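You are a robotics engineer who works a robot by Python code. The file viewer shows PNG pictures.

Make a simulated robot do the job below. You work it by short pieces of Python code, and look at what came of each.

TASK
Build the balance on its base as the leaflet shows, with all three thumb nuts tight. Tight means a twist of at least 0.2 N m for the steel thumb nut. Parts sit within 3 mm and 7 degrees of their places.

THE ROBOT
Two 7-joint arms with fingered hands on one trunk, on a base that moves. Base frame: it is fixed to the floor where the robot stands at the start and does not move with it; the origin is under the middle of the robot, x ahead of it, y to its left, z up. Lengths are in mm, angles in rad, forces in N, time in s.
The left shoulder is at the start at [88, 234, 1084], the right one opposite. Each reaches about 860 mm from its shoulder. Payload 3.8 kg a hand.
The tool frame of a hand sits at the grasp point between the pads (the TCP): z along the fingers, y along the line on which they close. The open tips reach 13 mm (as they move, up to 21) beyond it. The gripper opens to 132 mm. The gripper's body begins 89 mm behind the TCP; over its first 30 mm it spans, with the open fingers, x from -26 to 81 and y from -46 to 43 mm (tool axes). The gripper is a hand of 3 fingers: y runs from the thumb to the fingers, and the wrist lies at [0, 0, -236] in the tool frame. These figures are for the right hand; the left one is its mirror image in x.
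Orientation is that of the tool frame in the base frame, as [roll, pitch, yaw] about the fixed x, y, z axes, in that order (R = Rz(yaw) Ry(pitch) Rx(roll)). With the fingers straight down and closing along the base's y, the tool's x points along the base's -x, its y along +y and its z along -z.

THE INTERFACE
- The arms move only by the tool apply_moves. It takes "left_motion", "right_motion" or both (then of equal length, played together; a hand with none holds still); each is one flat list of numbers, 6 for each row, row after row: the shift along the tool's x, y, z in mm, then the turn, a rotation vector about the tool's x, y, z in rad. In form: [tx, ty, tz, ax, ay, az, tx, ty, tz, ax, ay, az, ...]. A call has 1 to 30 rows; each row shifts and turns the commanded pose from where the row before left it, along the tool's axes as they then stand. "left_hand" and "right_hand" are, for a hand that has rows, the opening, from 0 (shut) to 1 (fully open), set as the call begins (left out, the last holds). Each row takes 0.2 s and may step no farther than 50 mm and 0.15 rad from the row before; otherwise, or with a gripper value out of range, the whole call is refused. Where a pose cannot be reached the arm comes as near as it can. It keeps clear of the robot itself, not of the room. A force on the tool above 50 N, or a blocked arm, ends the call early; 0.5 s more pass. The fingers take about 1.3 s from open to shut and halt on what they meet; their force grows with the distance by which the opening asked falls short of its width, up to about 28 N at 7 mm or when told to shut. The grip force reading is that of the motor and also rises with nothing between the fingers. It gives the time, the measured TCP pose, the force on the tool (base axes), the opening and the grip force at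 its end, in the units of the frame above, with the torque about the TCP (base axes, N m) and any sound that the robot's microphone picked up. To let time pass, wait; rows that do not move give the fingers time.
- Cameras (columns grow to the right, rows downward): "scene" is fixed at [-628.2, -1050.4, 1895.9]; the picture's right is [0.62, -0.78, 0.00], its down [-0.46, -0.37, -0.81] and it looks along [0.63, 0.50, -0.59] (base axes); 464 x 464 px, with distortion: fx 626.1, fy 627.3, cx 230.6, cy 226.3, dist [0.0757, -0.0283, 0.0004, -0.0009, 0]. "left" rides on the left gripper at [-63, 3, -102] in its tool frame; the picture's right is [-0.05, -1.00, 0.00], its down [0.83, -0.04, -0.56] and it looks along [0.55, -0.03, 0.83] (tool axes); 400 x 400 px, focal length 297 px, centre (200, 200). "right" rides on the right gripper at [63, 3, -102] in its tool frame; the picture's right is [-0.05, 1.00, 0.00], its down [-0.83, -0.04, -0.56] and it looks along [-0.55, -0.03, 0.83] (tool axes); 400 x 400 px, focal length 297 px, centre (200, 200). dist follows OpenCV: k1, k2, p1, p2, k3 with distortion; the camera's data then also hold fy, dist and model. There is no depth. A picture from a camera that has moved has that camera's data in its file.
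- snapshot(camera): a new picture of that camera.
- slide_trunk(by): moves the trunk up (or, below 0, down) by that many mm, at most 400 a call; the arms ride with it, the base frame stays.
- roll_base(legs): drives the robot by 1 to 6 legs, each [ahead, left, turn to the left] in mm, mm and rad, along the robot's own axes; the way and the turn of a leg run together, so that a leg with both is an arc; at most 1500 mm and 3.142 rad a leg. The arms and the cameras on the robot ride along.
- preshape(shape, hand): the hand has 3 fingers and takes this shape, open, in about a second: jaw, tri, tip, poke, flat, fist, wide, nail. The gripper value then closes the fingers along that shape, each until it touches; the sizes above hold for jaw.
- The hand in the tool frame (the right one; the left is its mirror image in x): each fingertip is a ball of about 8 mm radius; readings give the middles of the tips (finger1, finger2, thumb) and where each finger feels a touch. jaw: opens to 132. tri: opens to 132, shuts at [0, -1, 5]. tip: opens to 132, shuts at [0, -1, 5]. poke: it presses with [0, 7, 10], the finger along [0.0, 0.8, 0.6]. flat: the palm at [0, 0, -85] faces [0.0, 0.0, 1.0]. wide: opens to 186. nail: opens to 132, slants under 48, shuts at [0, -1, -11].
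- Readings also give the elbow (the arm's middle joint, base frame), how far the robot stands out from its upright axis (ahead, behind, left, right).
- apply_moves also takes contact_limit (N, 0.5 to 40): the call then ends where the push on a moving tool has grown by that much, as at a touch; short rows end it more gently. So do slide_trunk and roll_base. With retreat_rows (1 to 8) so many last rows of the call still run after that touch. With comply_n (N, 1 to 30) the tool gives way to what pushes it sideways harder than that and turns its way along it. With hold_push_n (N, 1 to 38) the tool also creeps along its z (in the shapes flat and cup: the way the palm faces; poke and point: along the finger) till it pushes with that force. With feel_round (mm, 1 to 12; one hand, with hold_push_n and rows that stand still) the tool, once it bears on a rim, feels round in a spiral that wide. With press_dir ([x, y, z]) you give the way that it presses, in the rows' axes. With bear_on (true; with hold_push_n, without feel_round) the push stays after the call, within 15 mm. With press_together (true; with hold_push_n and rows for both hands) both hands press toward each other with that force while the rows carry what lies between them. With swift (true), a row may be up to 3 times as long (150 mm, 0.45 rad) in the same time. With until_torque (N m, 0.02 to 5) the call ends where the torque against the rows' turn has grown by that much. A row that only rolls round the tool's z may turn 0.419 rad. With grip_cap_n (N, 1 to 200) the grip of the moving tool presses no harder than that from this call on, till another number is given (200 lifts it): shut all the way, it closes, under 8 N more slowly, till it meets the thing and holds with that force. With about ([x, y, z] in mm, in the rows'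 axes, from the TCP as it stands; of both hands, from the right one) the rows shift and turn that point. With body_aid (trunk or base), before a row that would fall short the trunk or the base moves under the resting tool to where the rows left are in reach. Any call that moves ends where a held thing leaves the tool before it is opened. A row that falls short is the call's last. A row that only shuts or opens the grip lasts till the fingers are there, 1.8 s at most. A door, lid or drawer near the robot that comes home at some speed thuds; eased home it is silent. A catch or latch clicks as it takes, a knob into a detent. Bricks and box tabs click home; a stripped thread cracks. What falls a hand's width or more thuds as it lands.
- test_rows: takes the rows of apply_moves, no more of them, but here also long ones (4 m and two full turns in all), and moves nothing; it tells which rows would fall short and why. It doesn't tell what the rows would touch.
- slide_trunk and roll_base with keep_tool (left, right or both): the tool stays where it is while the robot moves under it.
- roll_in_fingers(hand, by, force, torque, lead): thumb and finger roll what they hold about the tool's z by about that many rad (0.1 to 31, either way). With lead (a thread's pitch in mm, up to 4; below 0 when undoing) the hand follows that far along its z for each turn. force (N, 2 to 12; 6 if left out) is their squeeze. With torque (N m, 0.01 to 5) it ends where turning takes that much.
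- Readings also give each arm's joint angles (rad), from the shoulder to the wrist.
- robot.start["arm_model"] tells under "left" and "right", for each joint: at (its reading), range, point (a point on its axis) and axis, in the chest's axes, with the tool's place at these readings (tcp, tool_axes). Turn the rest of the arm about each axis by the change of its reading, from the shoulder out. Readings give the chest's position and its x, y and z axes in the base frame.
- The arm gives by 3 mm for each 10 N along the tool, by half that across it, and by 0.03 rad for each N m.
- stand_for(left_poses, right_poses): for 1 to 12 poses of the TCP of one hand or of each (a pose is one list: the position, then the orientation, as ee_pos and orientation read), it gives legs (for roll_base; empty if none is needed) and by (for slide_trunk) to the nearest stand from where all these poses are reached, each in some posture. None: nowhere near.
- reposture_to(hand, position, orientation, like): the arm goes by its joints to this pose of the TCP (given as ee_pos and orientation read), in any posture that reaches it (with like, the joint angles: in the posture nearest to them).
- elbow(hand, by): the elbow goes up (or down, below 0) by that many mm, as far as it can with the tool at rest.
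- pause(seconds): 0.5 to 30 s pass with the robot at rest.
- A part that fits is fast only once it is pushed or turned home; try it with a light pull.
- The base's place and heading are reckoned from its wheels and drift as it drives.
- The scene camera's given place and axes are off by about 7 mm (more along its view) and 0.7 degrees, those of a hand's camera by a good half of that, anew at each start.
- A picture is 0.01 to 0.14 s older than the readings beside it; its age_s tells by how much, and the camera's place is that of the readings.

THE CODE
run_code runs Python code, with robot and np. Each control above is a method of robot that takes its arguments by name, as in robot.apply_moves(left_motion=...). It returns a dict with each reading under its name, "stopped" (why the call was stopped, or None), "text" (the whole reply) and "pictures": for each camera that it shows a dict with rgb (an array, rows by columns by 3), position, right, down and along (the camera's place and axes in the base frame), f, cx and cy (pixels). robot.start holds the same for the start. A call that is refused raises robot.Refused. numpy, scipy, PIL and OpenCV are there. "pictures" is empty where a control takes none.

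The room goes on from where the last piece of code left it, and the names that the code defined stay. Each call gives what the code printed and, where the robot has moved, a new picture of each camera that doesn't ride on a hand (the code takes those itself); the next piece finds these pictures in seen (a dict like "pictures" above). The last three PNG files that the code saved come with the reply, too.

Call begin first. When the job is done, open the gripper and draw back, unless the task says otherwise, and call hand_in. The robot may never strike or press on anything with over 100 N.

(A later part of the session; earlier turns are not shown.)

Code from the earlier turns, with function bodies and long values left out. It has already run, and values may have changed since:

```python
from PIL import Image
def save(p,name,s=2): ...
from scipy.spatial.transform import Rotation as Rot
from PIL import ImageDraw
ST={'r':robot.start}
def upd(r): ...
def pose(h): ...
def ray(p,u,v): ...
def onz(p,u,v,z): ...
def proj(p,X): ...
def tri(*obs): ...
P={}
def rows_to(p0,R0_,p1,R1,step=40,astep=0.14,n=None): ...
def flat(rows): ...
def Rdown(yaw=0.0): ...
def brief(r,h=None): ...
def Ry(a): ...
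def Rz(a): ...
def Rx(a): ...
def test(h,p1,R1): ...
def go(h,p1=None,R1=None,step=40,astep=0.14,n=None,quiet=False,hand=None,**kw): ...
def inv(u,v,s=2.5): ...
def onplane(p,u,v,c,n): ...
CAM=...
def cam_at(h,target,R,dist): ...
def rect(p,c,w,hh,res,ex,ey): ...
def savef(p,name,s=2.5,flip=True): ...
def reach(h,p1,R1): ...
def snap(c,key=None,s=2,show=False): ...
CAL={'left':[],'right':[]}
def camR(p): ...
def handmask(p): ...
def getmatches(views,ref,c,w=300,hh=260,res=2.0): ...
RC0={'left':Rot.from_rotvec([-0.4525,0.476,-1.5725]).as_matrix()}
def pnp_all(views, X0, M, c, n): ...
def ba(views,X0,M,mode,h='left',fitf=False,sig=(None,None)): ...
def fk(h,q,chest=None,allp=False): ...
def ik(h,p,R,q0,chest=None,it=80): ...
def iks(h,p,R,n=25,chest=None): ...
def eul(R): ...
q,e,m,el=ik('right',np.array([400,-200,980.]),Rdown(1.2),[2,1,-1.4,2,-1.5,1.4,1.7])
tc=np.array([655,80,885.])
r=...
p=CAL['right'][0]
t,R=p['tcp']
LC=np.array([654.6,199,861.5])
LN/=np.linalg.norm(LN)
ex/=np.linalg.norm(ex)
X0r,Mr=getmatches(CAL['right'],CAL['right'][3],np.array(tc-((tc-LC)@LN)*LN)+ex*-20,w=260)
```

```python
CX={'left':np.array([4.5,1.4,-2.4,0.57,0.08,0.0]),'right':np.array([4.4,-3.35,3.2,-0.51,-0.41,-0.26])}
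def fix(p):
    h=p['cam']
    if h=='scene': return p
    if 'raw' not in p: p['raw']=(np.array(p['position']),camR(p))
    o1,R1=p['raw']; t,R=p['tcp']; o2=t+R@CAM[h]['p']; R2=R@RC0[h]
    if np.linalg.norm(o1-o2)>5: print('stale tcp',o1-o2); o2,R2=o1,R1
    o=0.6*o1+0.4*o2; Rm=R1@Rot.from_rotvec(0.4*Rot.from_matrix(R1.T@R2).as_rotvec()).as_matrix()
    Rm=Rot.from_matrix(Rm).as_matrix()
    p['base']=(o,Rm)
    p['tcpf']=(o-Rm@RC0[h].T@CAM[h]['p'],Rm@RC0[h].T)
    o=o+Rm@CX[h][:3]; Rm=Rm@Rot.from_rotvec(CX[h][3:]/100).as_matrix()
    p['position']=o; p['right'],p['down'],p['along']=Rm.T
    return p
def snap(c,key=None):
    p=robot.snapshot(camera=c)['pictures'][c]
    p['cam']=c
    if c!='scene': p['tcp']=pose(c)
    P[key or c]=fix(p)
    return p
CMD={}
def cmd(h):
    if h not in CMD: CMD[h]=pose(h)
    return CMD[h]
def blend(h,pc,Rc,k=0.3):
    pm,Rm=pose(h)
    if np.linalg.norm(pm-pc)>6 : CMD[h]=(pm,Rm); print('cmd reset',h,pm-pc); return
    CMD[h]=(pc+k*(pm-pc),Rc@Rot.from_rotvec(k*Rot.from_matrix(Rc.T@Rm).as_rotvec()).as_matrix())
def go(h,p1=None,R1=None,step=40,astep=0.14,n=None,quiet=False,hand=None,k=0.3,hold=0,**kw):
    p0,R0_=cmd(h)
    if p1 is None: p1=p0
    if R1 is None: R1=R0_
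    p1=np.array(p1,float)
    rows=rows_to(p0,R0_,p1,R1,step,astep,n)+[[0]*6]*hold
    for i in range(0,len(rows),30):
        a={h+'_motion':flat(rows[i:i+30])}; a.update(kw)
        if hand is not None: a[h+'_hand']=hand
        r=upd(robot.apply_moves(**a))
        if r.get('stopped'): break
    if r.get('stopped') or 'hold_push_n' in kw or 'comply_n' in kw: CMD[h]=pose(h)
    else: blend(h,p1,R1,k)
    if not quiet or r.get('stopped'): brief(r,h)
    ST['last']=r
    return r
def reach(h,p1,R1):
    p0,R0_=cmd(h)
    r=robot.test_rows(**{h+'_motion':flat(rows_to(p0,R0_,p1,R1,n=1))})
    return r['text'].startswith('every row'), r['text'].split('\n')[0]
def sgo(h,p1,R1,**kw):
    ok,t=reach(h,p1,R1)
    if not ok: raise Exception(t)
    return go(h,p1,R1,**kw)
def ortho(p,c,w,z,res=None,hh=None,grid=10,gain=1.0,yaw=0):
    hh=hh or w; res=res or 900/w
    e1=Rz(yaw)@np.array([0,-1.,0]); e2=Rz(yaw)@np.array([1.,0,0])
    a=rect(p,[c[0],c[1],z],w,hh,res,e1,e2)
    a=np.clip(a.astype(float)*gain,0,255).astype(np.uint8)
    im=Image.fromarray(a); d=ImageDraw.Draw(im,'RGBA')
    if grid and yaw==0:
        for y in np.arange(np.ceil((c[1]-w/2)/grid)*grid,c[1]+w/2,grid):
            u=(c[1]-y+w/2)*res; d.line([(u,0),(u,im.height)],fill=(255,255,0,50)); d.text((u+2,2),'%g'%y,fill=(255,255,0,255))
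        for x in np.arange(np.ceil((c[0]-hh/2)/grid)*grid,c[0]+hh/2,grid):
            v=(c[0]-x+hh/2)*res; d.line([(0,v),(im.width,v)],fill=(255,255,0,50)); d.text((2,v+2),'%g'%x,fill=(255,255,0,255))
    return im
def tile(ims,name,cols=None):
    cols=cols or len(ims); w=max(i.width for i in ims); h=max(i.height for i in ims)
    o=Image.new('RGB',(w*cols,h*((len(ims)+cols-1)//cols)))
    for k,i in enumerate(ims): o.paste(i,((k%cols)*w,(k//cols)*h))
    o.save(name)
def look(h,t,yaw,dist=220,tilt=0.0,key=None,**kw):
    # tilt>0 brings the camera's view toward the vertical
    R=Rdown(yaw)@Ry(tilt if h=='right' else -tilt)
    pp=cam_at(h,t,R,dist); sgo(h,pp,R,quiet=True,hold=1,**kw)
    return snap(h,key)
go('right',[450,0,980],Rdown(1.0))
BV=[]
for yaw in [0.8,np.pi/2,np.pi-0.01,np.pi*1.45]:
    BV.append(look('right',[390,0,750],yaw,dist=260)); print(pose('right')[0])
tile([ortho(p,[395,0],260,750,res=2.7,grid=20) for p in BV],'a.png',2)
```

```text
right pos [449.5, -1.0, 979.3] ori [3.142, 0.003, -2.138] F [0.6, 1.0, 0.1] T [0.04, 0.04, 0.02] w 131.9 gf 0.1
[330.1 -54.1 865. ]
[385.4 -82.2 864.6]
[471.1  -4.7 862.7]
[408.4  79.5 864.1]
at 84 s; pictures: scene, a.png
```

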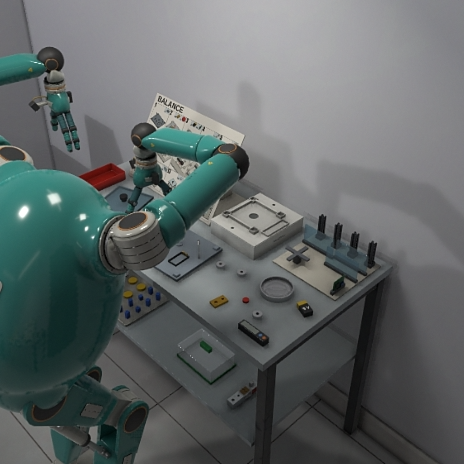

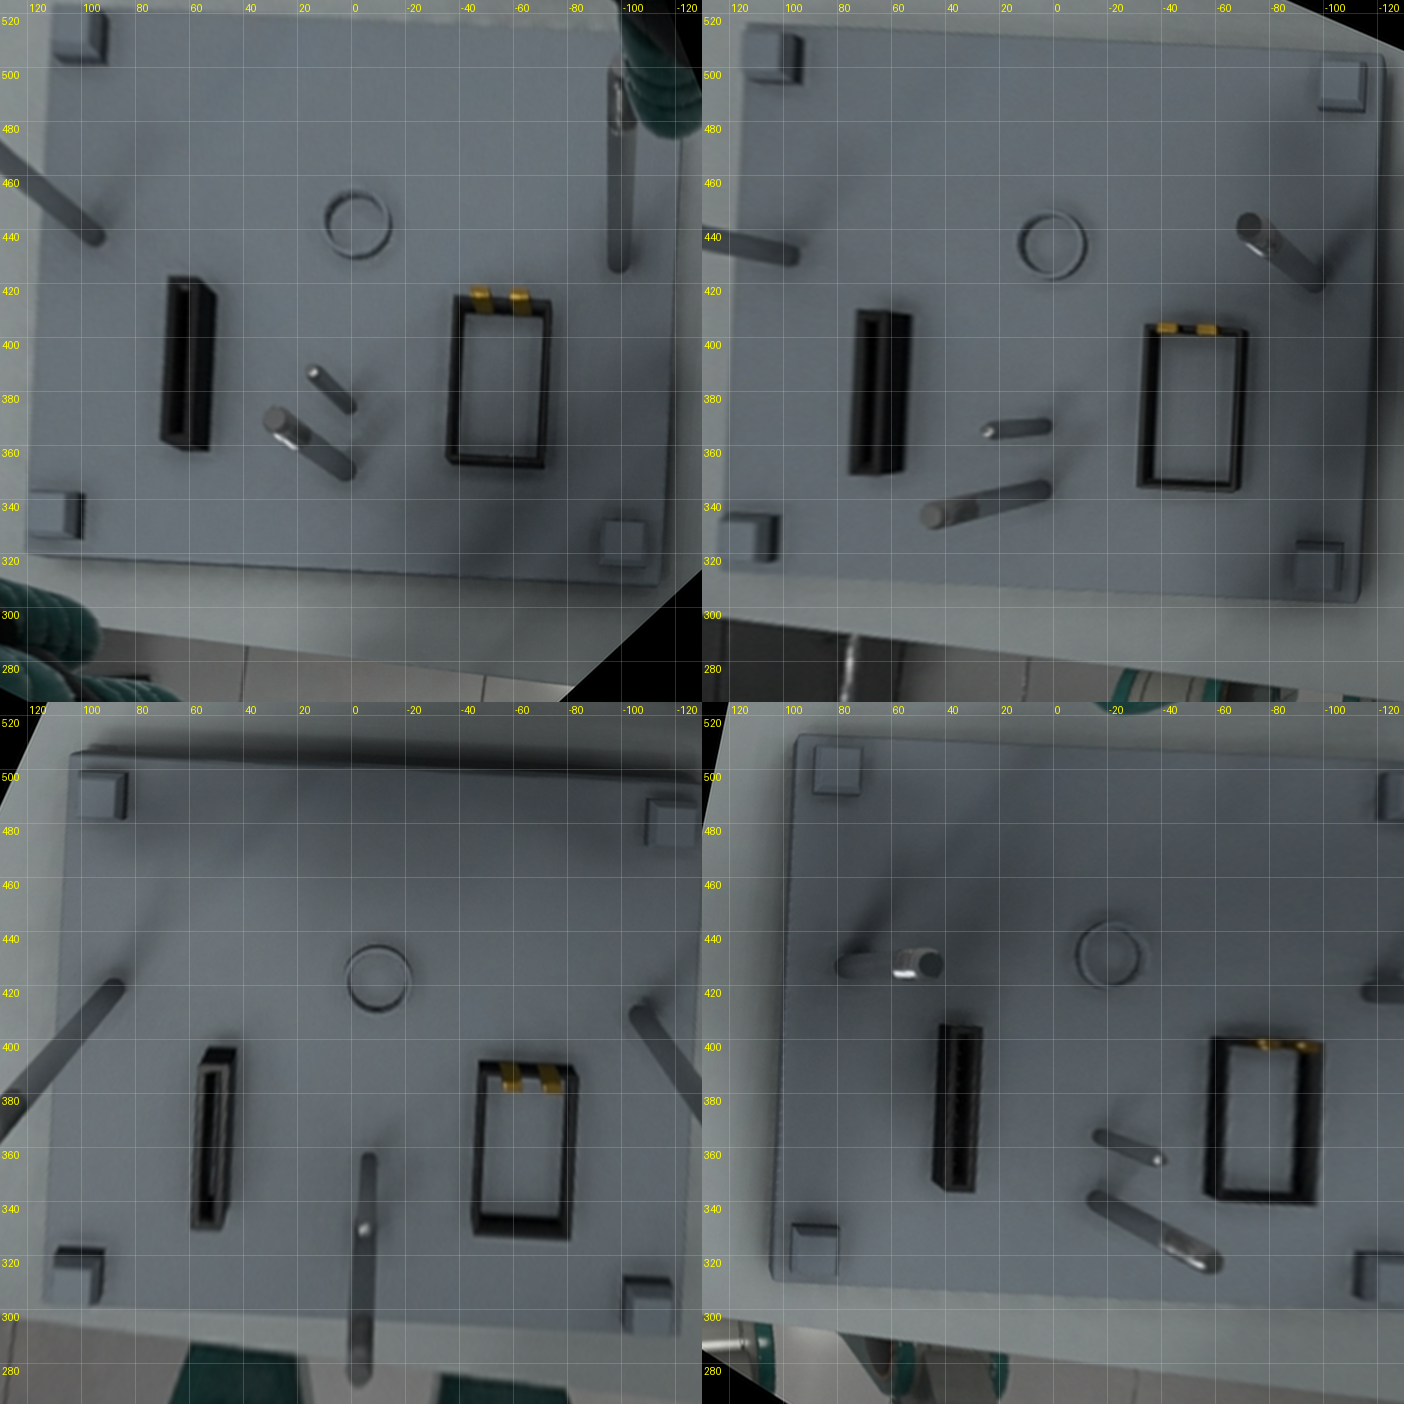

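```python
def o2w(u,v,c,w,res,hh=None):
    hh=hh or w
    return np.array([c[0]+hh/2-v/res,c[1]+w/2-u/res])
def trio(views,picks,c,w,res,z,cols=2,hh=None):
    W=int(w*res);H=int((hh or w)*res); obs=[]
    for u,v in picks:
        k=int(u//W)+cols*int(v//H); xy=o2w(u%W,v%H,c,w,res,hh)
        obs.append((views[k],*proj(views[k],[xy[0],xy[1],z])))
    return tri(*obs)
a=([395,0],260,2.7,750)
print('ring',trio(BV,[(357,224),(1052,244),(378,979),(1109,955)],*a))
print('pin tip',trio(BV,[(313,372),(988,431),(364,1229),(1158,1160)],*a))
print('stud tip',trio(BV,[(275,418),(933,516),(360,1374),(1212,1262)],*a))
print('R stud',trio(BV,[(620,70),(1249,226)],*a))
print('FL corner',trio(BV,[(27,555),(722,574),(43,1304),(771,1277)],*a))
print('FR corner',trio(BV,[(660,586),(1359,602),(681,1337)],*a))
print('BL corner',trio(BV,[(746,23),(71,754),(797,734)],*a))
tile([ortho(p,[405,-5],260,763,res=2.7,grid=20) for p in BV],'a.png',2)
```

```text
ring (array([430.635,  -9.592, 764.909]), [0.8, 0.3, 0.7, 0.3])
pin tip (array([367.756,  -6.282, 788.419]), [0.5, 0.3, 0.3, 0.2])
stud tip (array([345.951,  -5.705, 806.47 ]), [0.9, 0.5, 0.5, 0.3])
R stud (array([418.813, -98.489, 827.024]), [0.7, 0.7])
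FL corner (array([317.135, 106.416, 762.767]), [0.5, 0.7, 0.7, 1.5])
FR corner (array([ 306.443, -114.519,  763.623]), [1.3, 1.0, 0.7])
BL corner (array([507.741,  97.266, 762.867]), [0.4, 0.7, 0.4])
at 84 s; pictures: a.png
```

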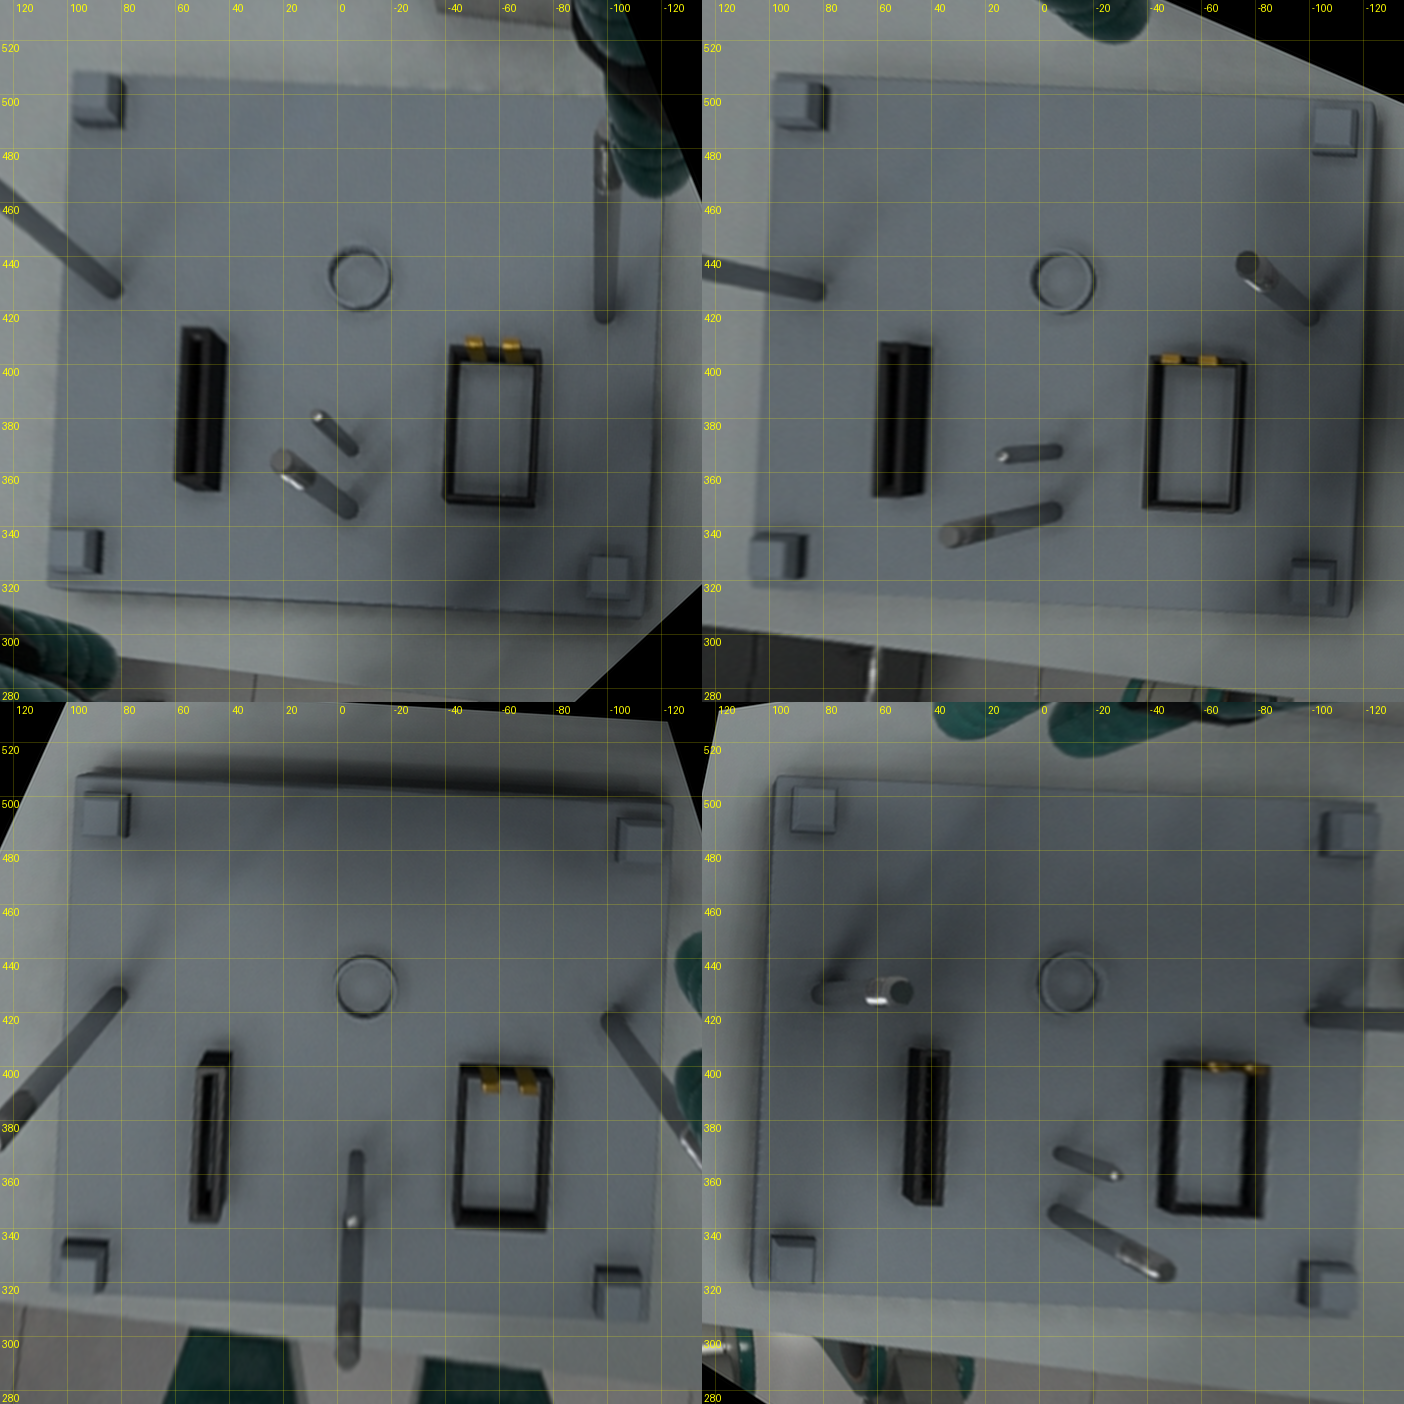

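```python
PSI=-0.048; PC=np.array([407.1,-8.5,763.0])
def pl(u,v,w=0): return PC+Rz(PSI)@np.array([u,v,w])
def topl(X): return Rz(-PSI)@(np.array(X,float)-PC)
go('right',[420,-100,920],Rdown(np.pi))
V1=[]
for t,yaw in [([380,-240,755],np.pi),([380,-240,755],np.pi/2),([380,-390,755],np.pi/2),([380,-390,755],np.pi)]:
    V1.append(look('right',t,yaw,dist=270)); print(pose('right')[0])
tile([ortho(p,[380,-240-150*(i>1)],260,762,res=2.7,grid=20) for i,p in enumerate(V1)],'a.png',2)
```

```text
right pos [419.6, -99.3, 919.6] ori [-3.136, 0.0, -0.005] F [0.2, -1.1, -0.7] T [0.0, 0.04, 0.04] w 131.9 gf 0.1
[ 466.3 -246.9  877.5]
[ 373.3 -327.1  876.7]
[ 376.5 -477.4  875.4]
[ 467.  -395.5  877.3]
at 95 s; pictures: scene, a.png
```

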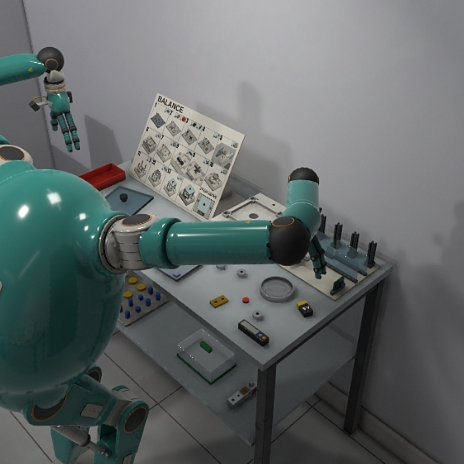

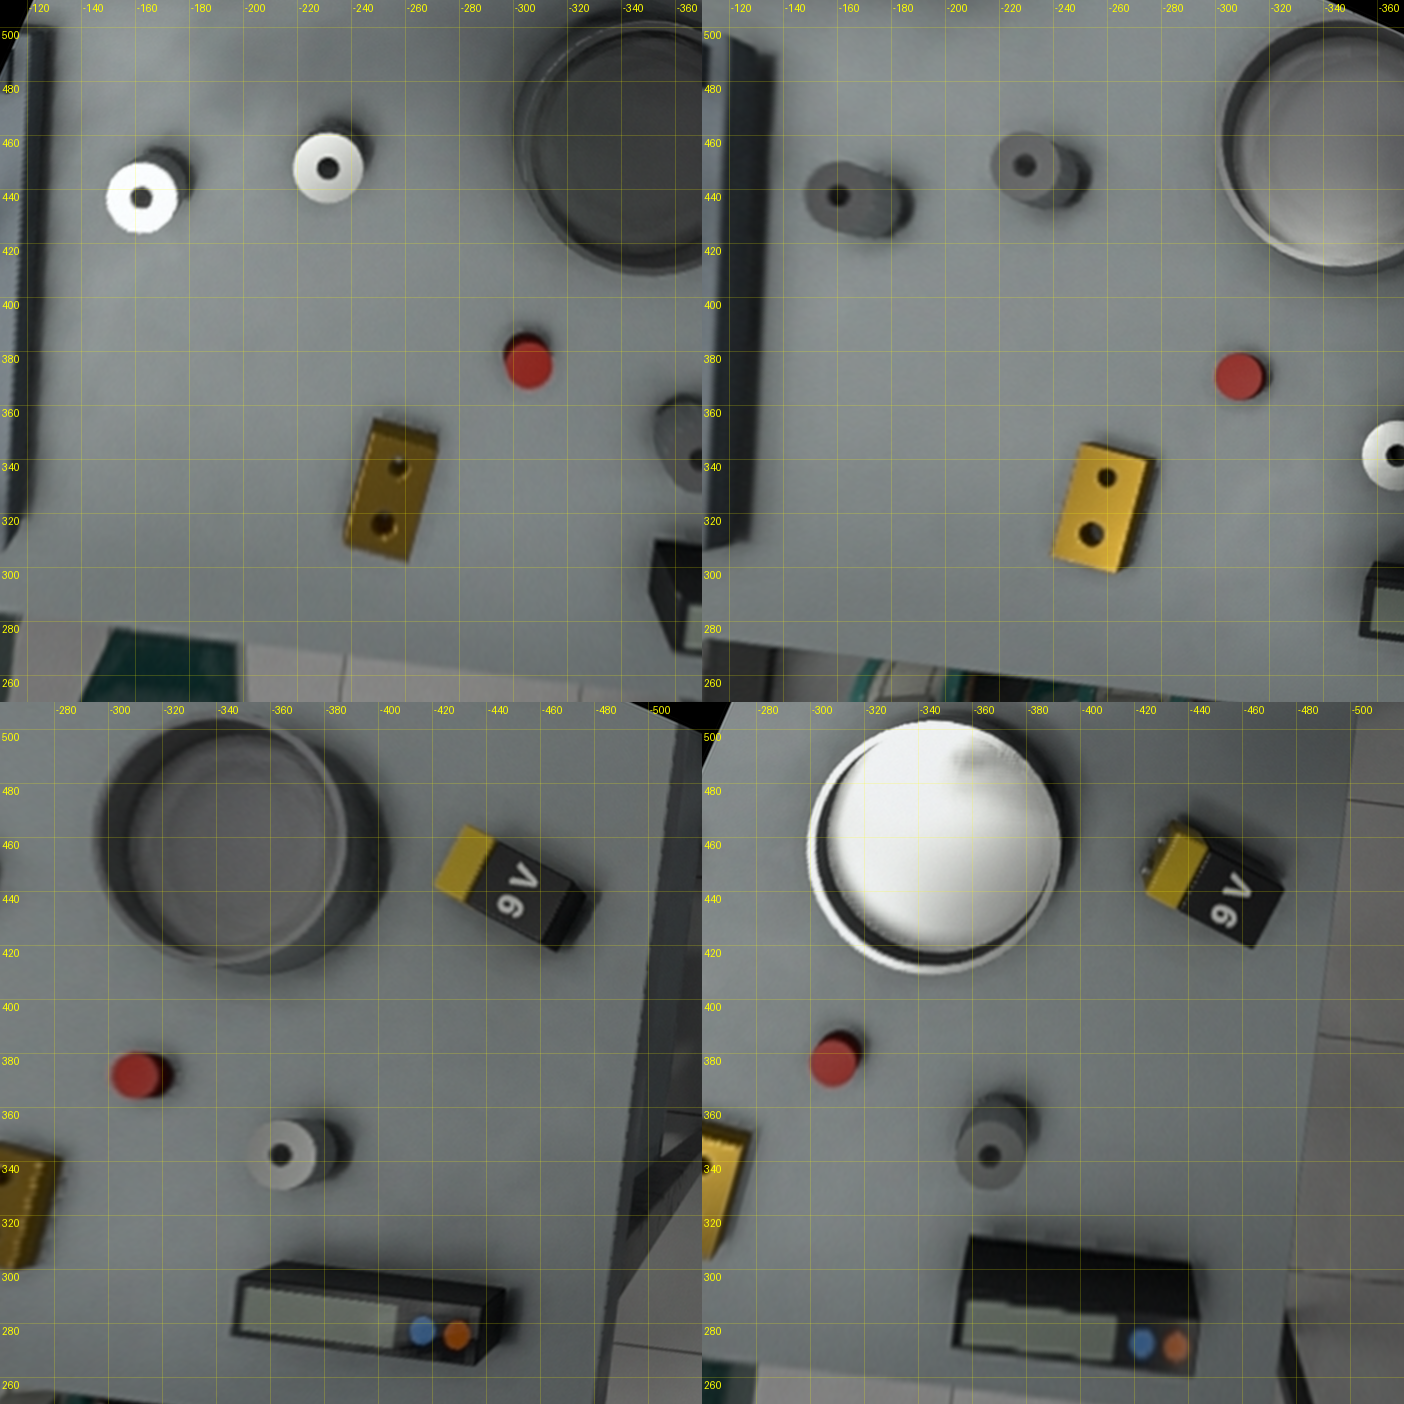

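```python
def trio2(views,cs,picks,w,res,z,cols=2,hh=None):
    W=int(w*res);H=int((hh or w)*res); obs=[]
    for u,v in picks:
        k=int(u//W)+cols*int(v//H); xy=o2w(u%W,v%H,cs[k],w,res,hh)
        obs.append((views[k],*proj(views[k],[xy[0],xy[1],z])))
    return tri(*obs)
cs=[[380,-240],[380,-240],[380,-390],[380,-390]]
T=lambda *pk: trio2(V1,cs,pk,260,2.7,762)
print('nut1',T((141,197),(839,195)))
print('nut2',T((328,168),(1025,165)))
print('nut3',T((1397,455),(281,1155),(990,1156)))
print('red',T((529,365),(1239,376),(135,1075),(833,1063)))
print('sp small',T((399,467),(1106,477)))
print('sp big',T((385,526),(1091,534)))
print('blue',T((422,1330),(1142,1343)))
print('orange',T((457,1335),(1175,1346)))
print('disp FL',T((231,1335),(951,1346)))
print('disp FR',T((476,1364),(1195,1377)))
print('bat',T((435,885),(1146,891)),T((544,946),(1253,948)),T((466,825),(1176,831)))
print('pan',T((220,840),(934,847)))
go('right',[480,-380,960],Rdown(np.pi))
for t,yaw in [([620,-400,780],np.pi/2),([620,-400,780],0.6),([620,-400,780],np.pi),([620,-150,800],np.pi/2),([620,-150,800],0.6)]:
    R=Rdown(yaw); pp=cam_at('right',t,R,300); print(pp,reach('right',pp,R))
```

```text
nut1 (array([ 437.419, -162.568,  763.371]), [0.3, 0.3])
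nut2 (array([ 448.289, -231.435,  763.954]), [0.3, 0.3])
nut3 (array([ 342.454, -366.919,  763.994]), [1.0, 0.9, 0.9])
red (array([ 371.813, -306.609,  757.681]), [0.4, 1.1, 0.9, 1.1])
sp small (array([ 332.987, -257.572,  758.006]), [0.4, 0.4])
sp big (array([ 311.641, -252.363,  758.843]), [0.3, 0.3])
blue (array([ 281.482, -421.785,  770.088]), [0.8, 0.8])
orange (array([ 279.274, -433.708,  769.132]), [0.7, 0.7])
disp FL (array([ 279.471, -353.419,  769.447]), [0.8, 0.8])
disp FR (array([ 269.215, -440.788,  769.881]), [0.7, 0.7])
bat (array([ 441.217, -423.683,  765.74 ]), [0.5, 0.5]) (array([ 419.542, -462.906,  764.231]), [0.7, 0.7]) (array([ 463.088, -434.718,  765.519]), [0.4, 0.4])
pan (array([ 457.302, -346.515,  766.471]), [0.8, 0.8])
right pos [478.9, -380.0, 960.8] ori [-3.139, -0.002, -0.006] F [-0.7, -0.2, 1.7] T [0.0, 0.01, 0.01] w 131.9 gf 0.0
[ 614.21 -503.38  927.48] (True, 'every row is in reach')
[ 531.408 -453.594  927.48 ] (True, 'every row is in reach')
[ 723.38 -405.79  927.48] (False, 'right hand would fall short: row 1 (row 1: the arm is stretched; short by 41.0 mm and 0.0 rad; no clear posture reaches the last pose from here; it does with the base 100.0 mm ahead and 0.0 to the left; it does with the tool turned by [0.0, -0.524, 0.0] rad about the base axes; with body_aid the robot looks for a place from which the rows are in reach)')
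[ 614.21 -253.38  947.48] (True, 'every row is in reach')
[ 531.408 -203.594  947.48 ] (True, 'every row is in reach')
at 96 s; pictures: scene
```

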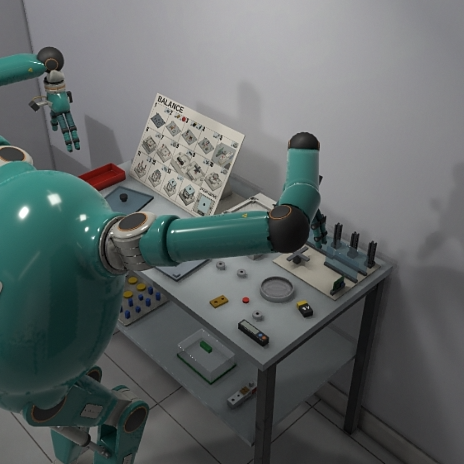

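```python
V2=[]
for t,yaw in [([620,-400,780],np.pi/2),([630,-400,780],0.5),([630,-150,790],0.6),([620,-150,790],np.pi/2)]:
    V2.append(look('right',t,yaw,dist=300)); print(pose('right')[0])
savef(V2[0],'a.png',3); savef(V2[1],'b.png',3); savef(V2[2],'c.png',3)
```

```text
[ 613.1 -504.7  928.3]
[ 535.3 -443.8  928.8]
[ 540.8 -203.1  936.5]
[ 615.1 -253.4  936.6]
at 105 s; pictures: scene, a.png, b.png, c.png
```

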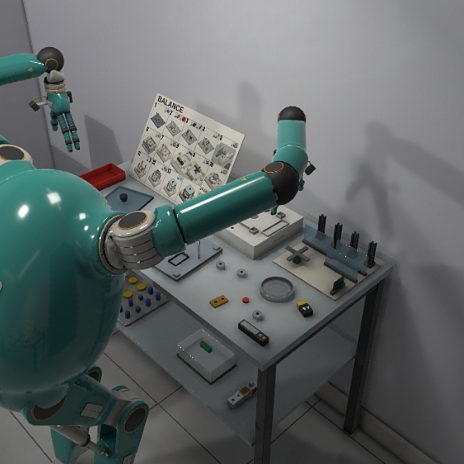

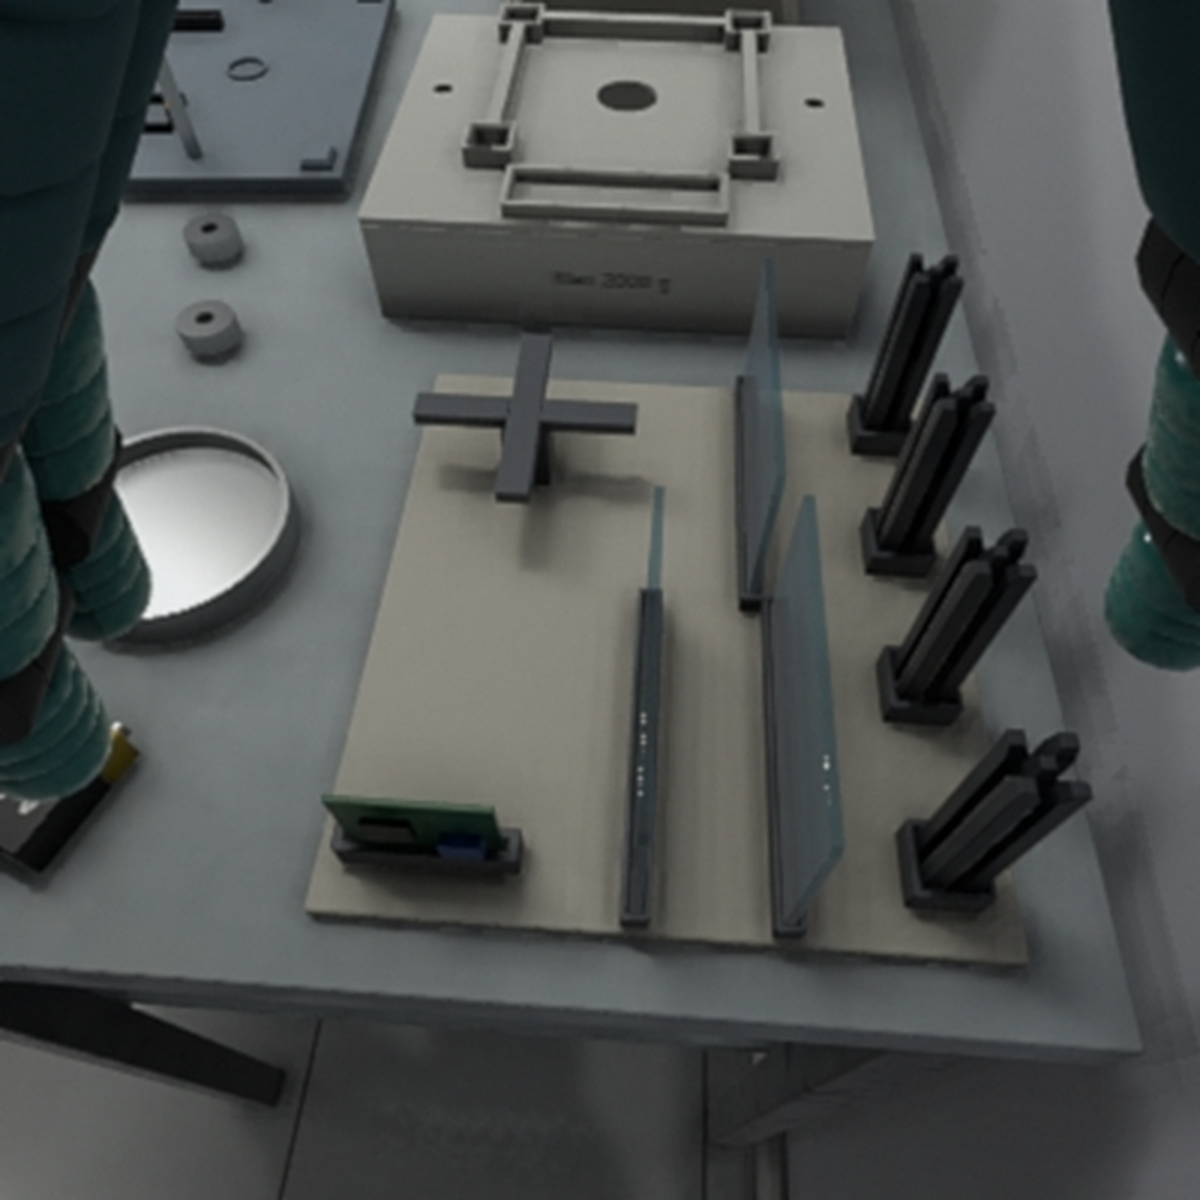

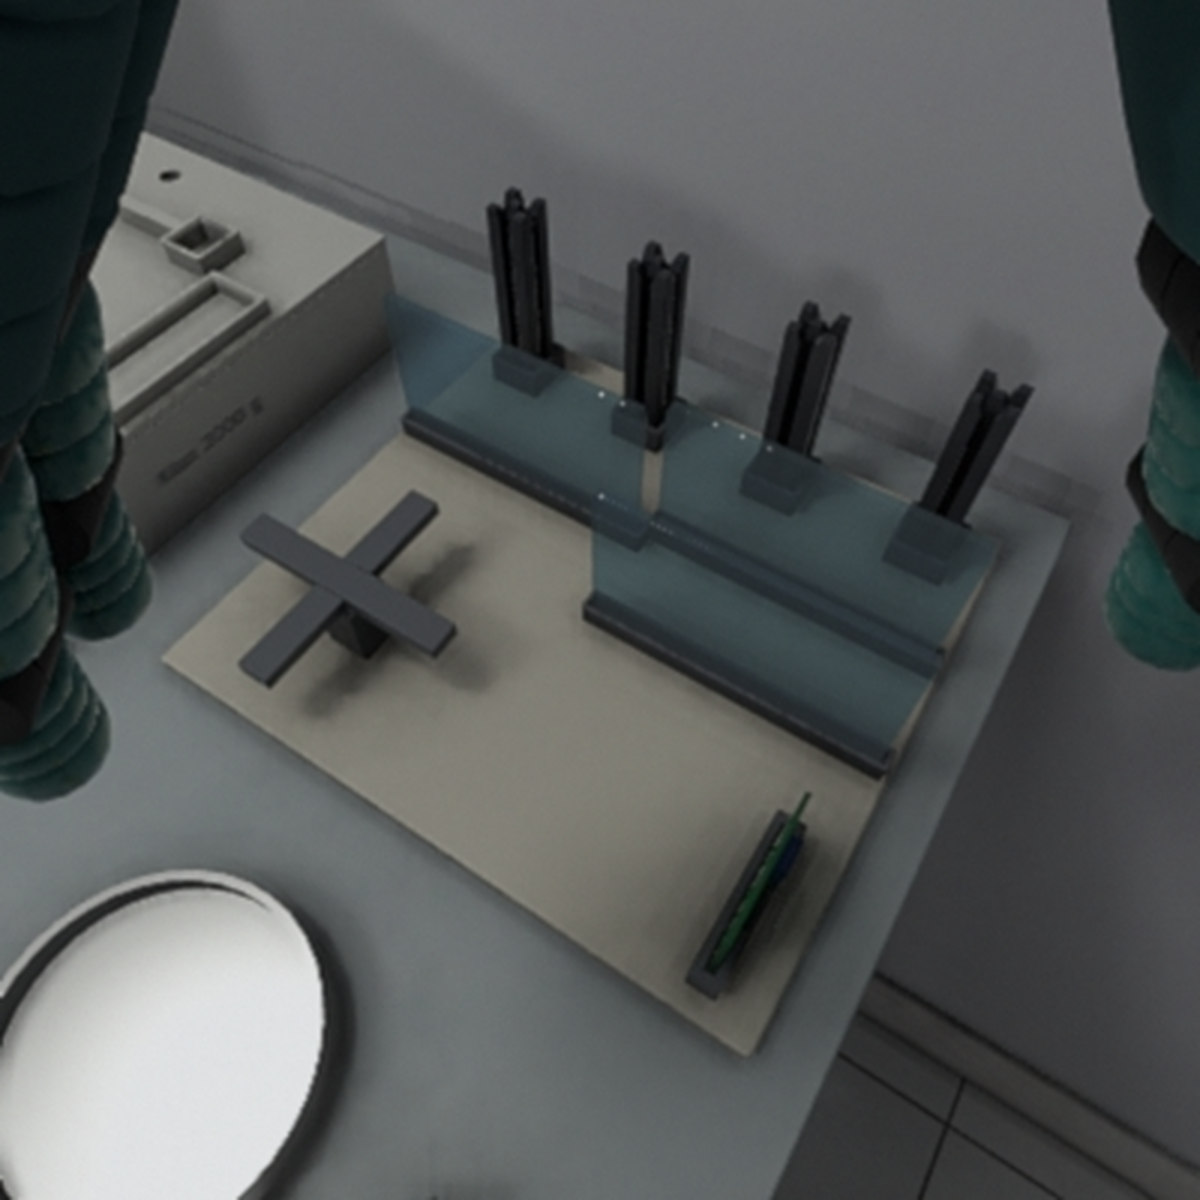

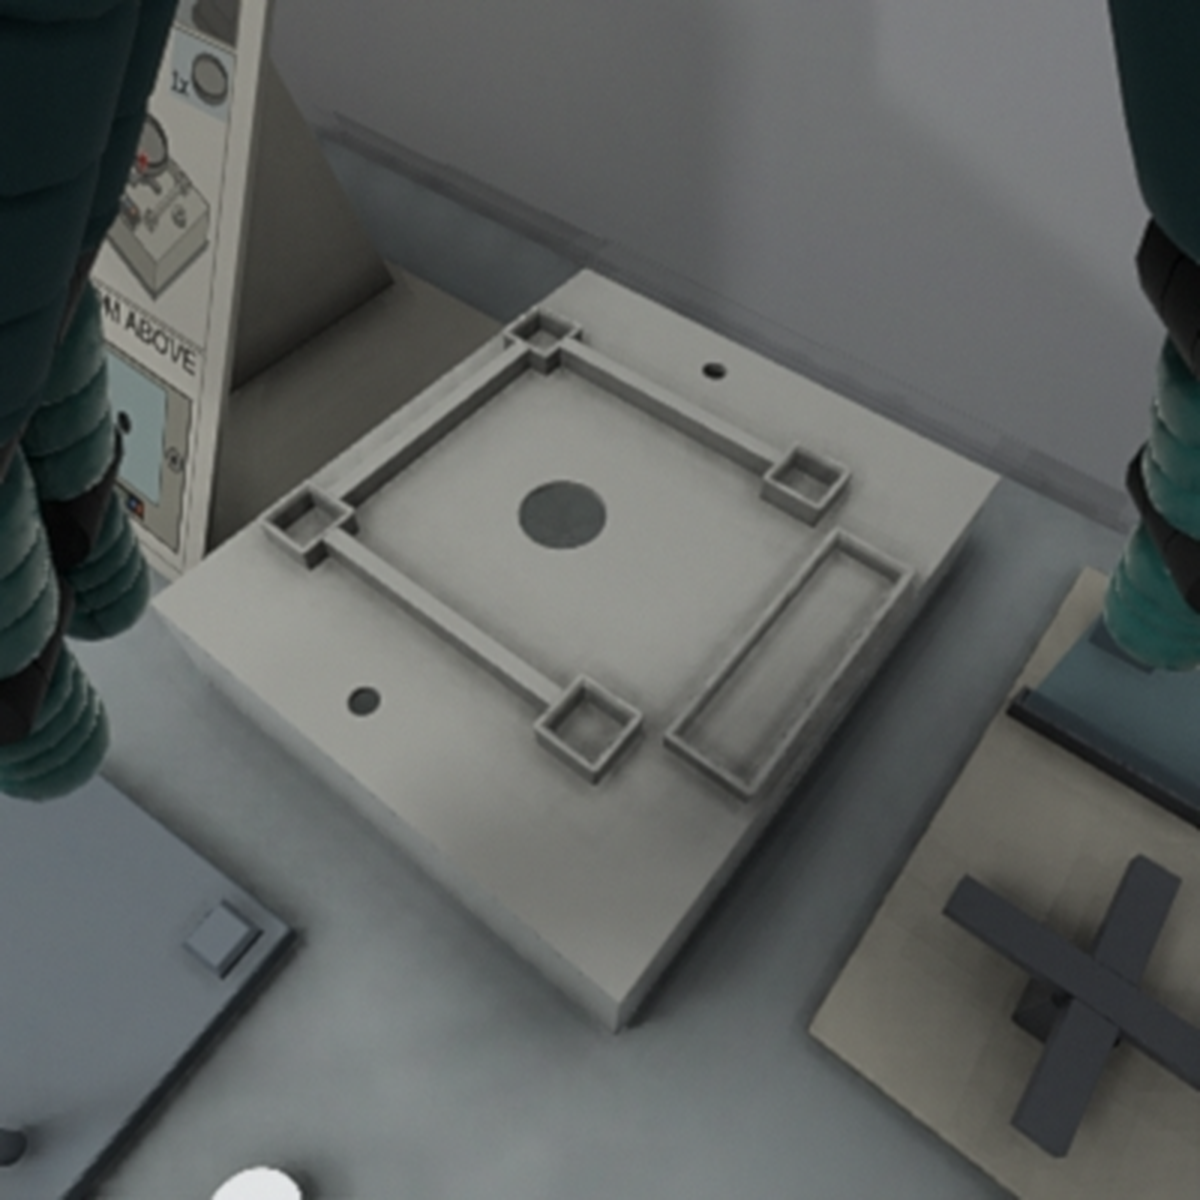

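```python
sgo('right',[400,-250,930],Rdown(np.pi-0.238))
def tips(h): return np.array(ST['r'][h+'_fingertips'])
def grip(h,w,n=1,**kw):
    r=upd(robot.apply_moves(**{h+'_motion':[0]*6*n,h+'_hand':float(np.clip(w/132,0,1))},**kw)); ST['last']=r
    return r
def img(p,s=1.5,flip=False,box=None):
    a=p['rgb'][::-1,::-1] if flip else p['rgb']
    im=Image.fromarray(np.ascontiguousarray(a))
    if box: im=im.crop(box)
    return im.resize((int(im.width*s),int(im.height*s)),Image.LANCZOS)
ims=[]
for sh in ['nail','tip','jaw']:
    r=upd(robot.preshape(shape=sh,hand='right'))
    for w in [60,35,15]:
        r=grip('right',w); print(sh,w,r['right_grip_width'],r['right_fingertips'],r['right_grip_force'])
        ims.append(img(snap('right'),1.15))
tile(ims,'a.png',3)
```

```text
right pos [400.7, -249.3, 930.5] ori [-3.141, 0.0, -0.237] F [0.9, 0.0, -0.1] T [0.0, 0.03, 0.01] w 131.9 gf 0.0
nail 60 60.4 [[12.2, 35.9, -2.5], [-11.5, 36.2, -3.1], [-0.5, -38.5, -2.3]] 0.1
nail 35 33.6 [[11.5, 25.6, -11.0], [-12.2, 24.6, -11.3], [0.1, -26.9, -11.4]] 0.0
nail 15 14.5 [[12.3, 13.8, -10.5], [-11.8, 13.2, -10.0], [0.0, -15.9, -13.3]] 0.0
tip 60 59.0 [[12.6, 37.1, 4.7], [-12.2, 36.2, 4.8], [0.0, -39.1, 4.0]] 0.0
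tip 35 33.7 [[12.0, 25.4, 5.1], [-11.6, 24.9, 5.3], [-0.1, -26.6, 4.9]] 0.2
tip 15 15.1 [[11.8, 14.7, 4.9], [-12.0, 14.2, 4.5], [0.1, -14.7, 2.6]] 0.0
jaw 60 59.1 [[11.4, 36.8, 5.0], [-12.0, 36.9, 4.4], [-0.2, -38.9, 3.8]] 0.1
jaw 35 34.6 [[11.8, 25.2, 5.4], [-12.6, 24.9, 4.8], [0.0, -25.0, 3.5]] 0.1
jaw 15 13.7 [[11.6, 12.9, 4.1], [-11.2, 12.4, 4.5], [-0.2, -11.6, 2.3]] 0.1
at 125 s; pictures: scene, a.png
```

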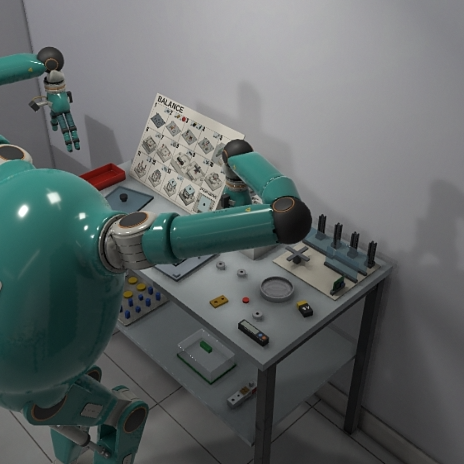

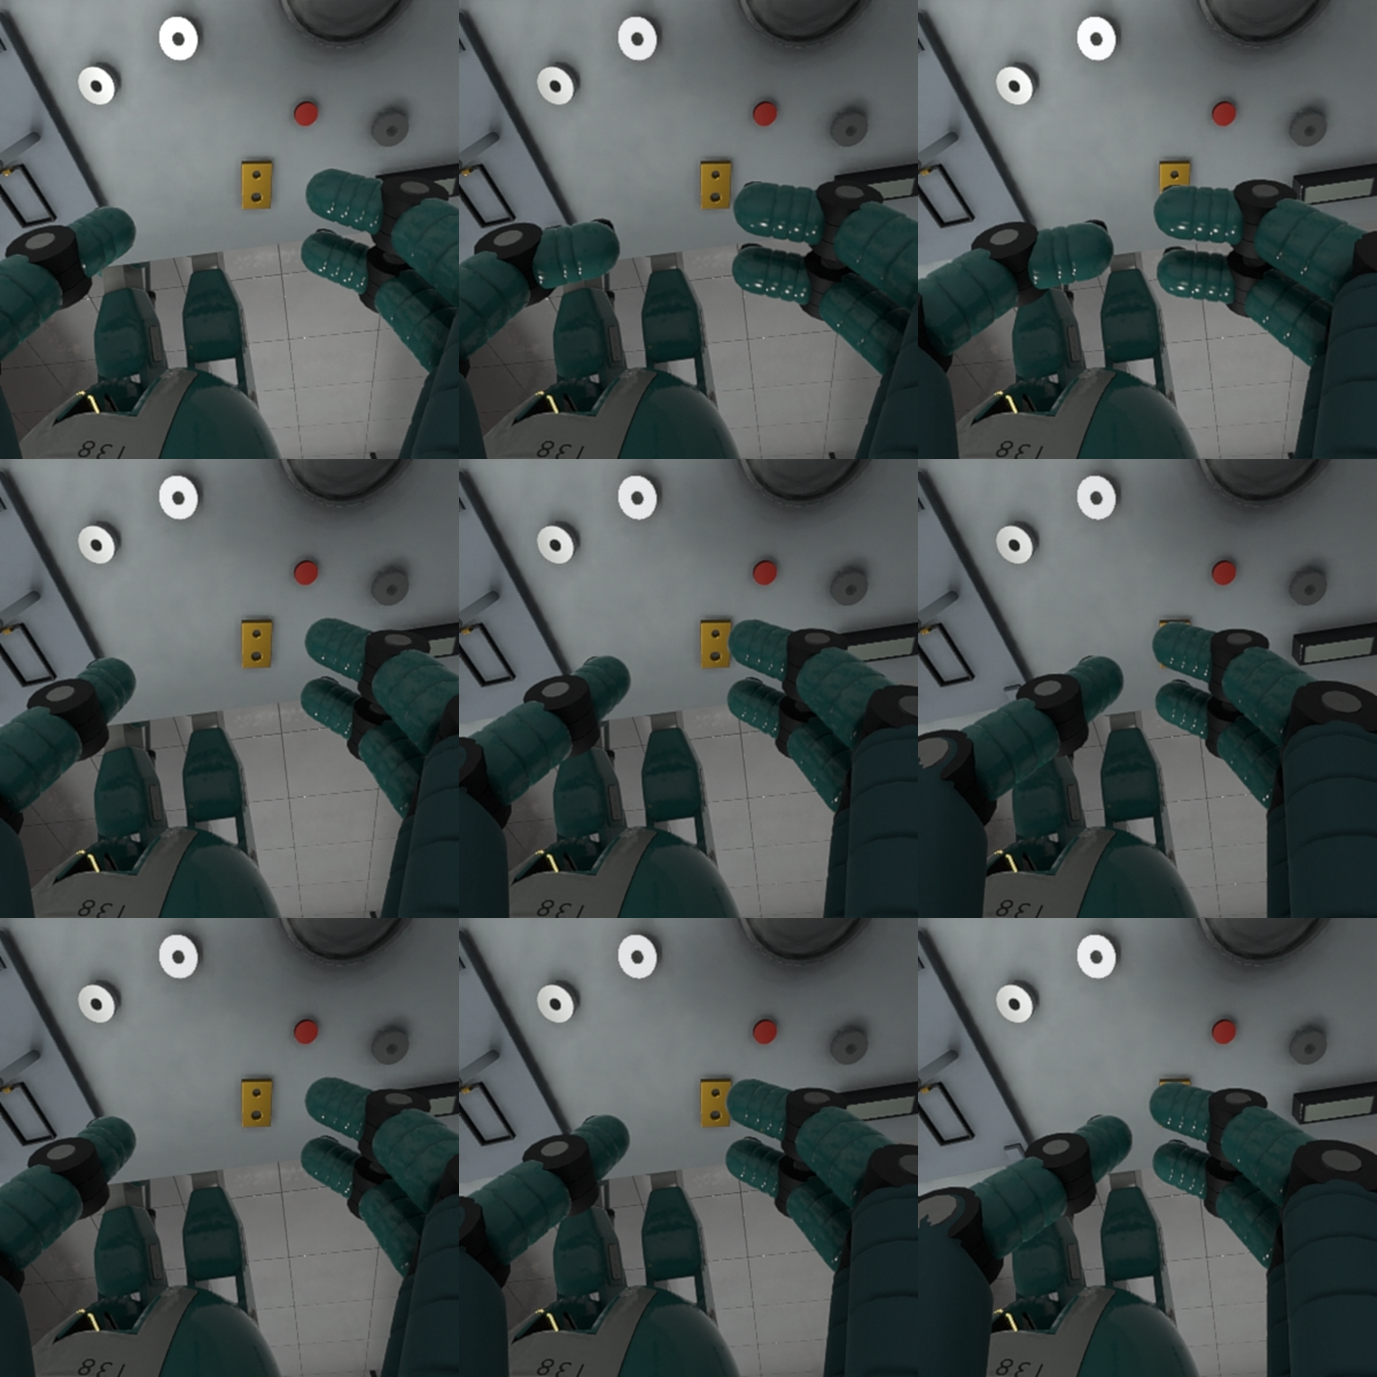

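```python
r=upd(robot.preshape(shape='nail',hand='right'))
V=[look('right',[345,-275,758],np.pi-0.238,dist=190,tilt=0.2),look('right',[345,-275,758],np.pi/2,dist=190,tilt=0.2)]
print(pose('right'))
tile([ortho(p,[345,-280],110,758,res=6.4,grid=10) for p in V],'a.png',2)
```

```text
(array([ 345.1, -307.1,  821.3]), array([[-0.003, -1.   ,  0.004],
       [-0.98 ,  0.002, -0.199],
       [ 0.199, -0.005, -0.98 ]]))
at 130 s; pictures: scene, a.png
```

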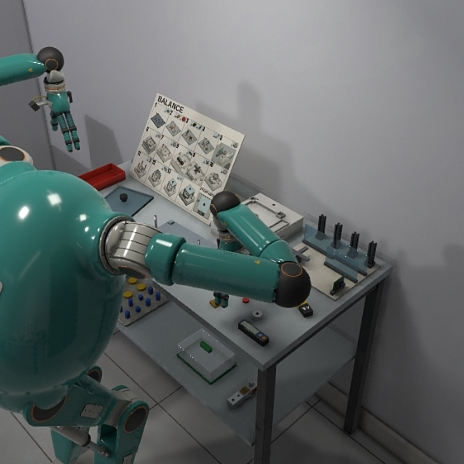

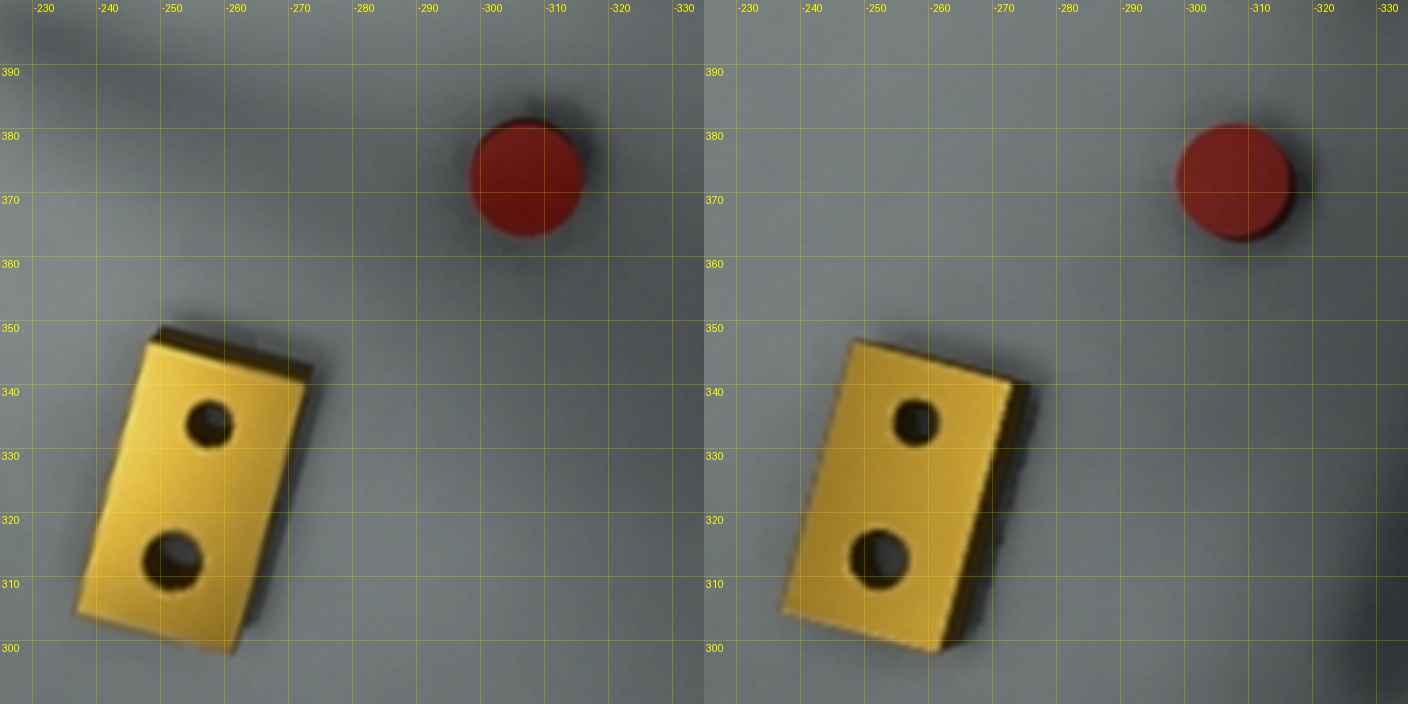

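```python
def camori(h,az,el,roll=0):
    # camera looks toward azimuth az, el rad below horizontal; hand above the camera's axis
    if h=='left': R=Rdown(az+np.pi)@Ry(0.983-el)
    else: R=Rdown(az)@Ry(-(0.983-el))
    return R@Rot.from_rotvec(CAM[h]['along']*roll).as_matrix()
print(camori('left',-np.pi/2,0.2)@CAM['left']['along'],camori('right',np.pi/2,0.2)@CAM['right']['along'])
sgo('right',[380,-180,920],Rdown(np.pi/2))
for el in [0.1,0.3]:
  for roll in [0,0.7,-0.7]:
    R=camori('left',-np.pi/2,el,roll); pp=cam_at('left',[380,-180,950],R,260); print(el,roll,pp,reach('left',pp,R))
```

```text
[ 0.028 -0.98  -0.198] [ 0.029  0.98  -0.198]
right pos [380.1, -179.1, 918.9] ori [3.141, -0.003, -1.575] F [0.0, 0.0, -0.1] T [-0.02, -0.01, 0.01] w 132.1 gf 0.1
0.1 0 [375.772 -40.202 959.809] (True, 'every row is in reach')
0.1 0.7 [378.531 -40.201 960.578] (False, 'left hand would fall short: row 1 (row 1: joint 4 at its end (1 is at the shoulder); short by 194.0 mm and 0.838 rad; another posture of the arm reaches the last pose; with body_aid the robot looks for a place from which the rows are in reach)')
0.1 -0.7 [373.169 -40.392 960.989] (True, 'every row is in reach')
0.3 0 [375.772 -44.937 987.387] (True, 'every row is in reach')
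0.3 0.7 [378.531 -45.09  988.141] (False, 'left hand would fall short: row 1 (row 1: joint 2 at its end (1 is at the shoulder); short by 14.0 mm and 0.052 rad; another posture of the arm reaches the last pose; with body_aid the robot looks for a place from which the rows are in reach)')
0.3 -0.7 [373.169 -45.359 988.506] (True, 'every row is in reach')
at 132 s; pictures: scene
```

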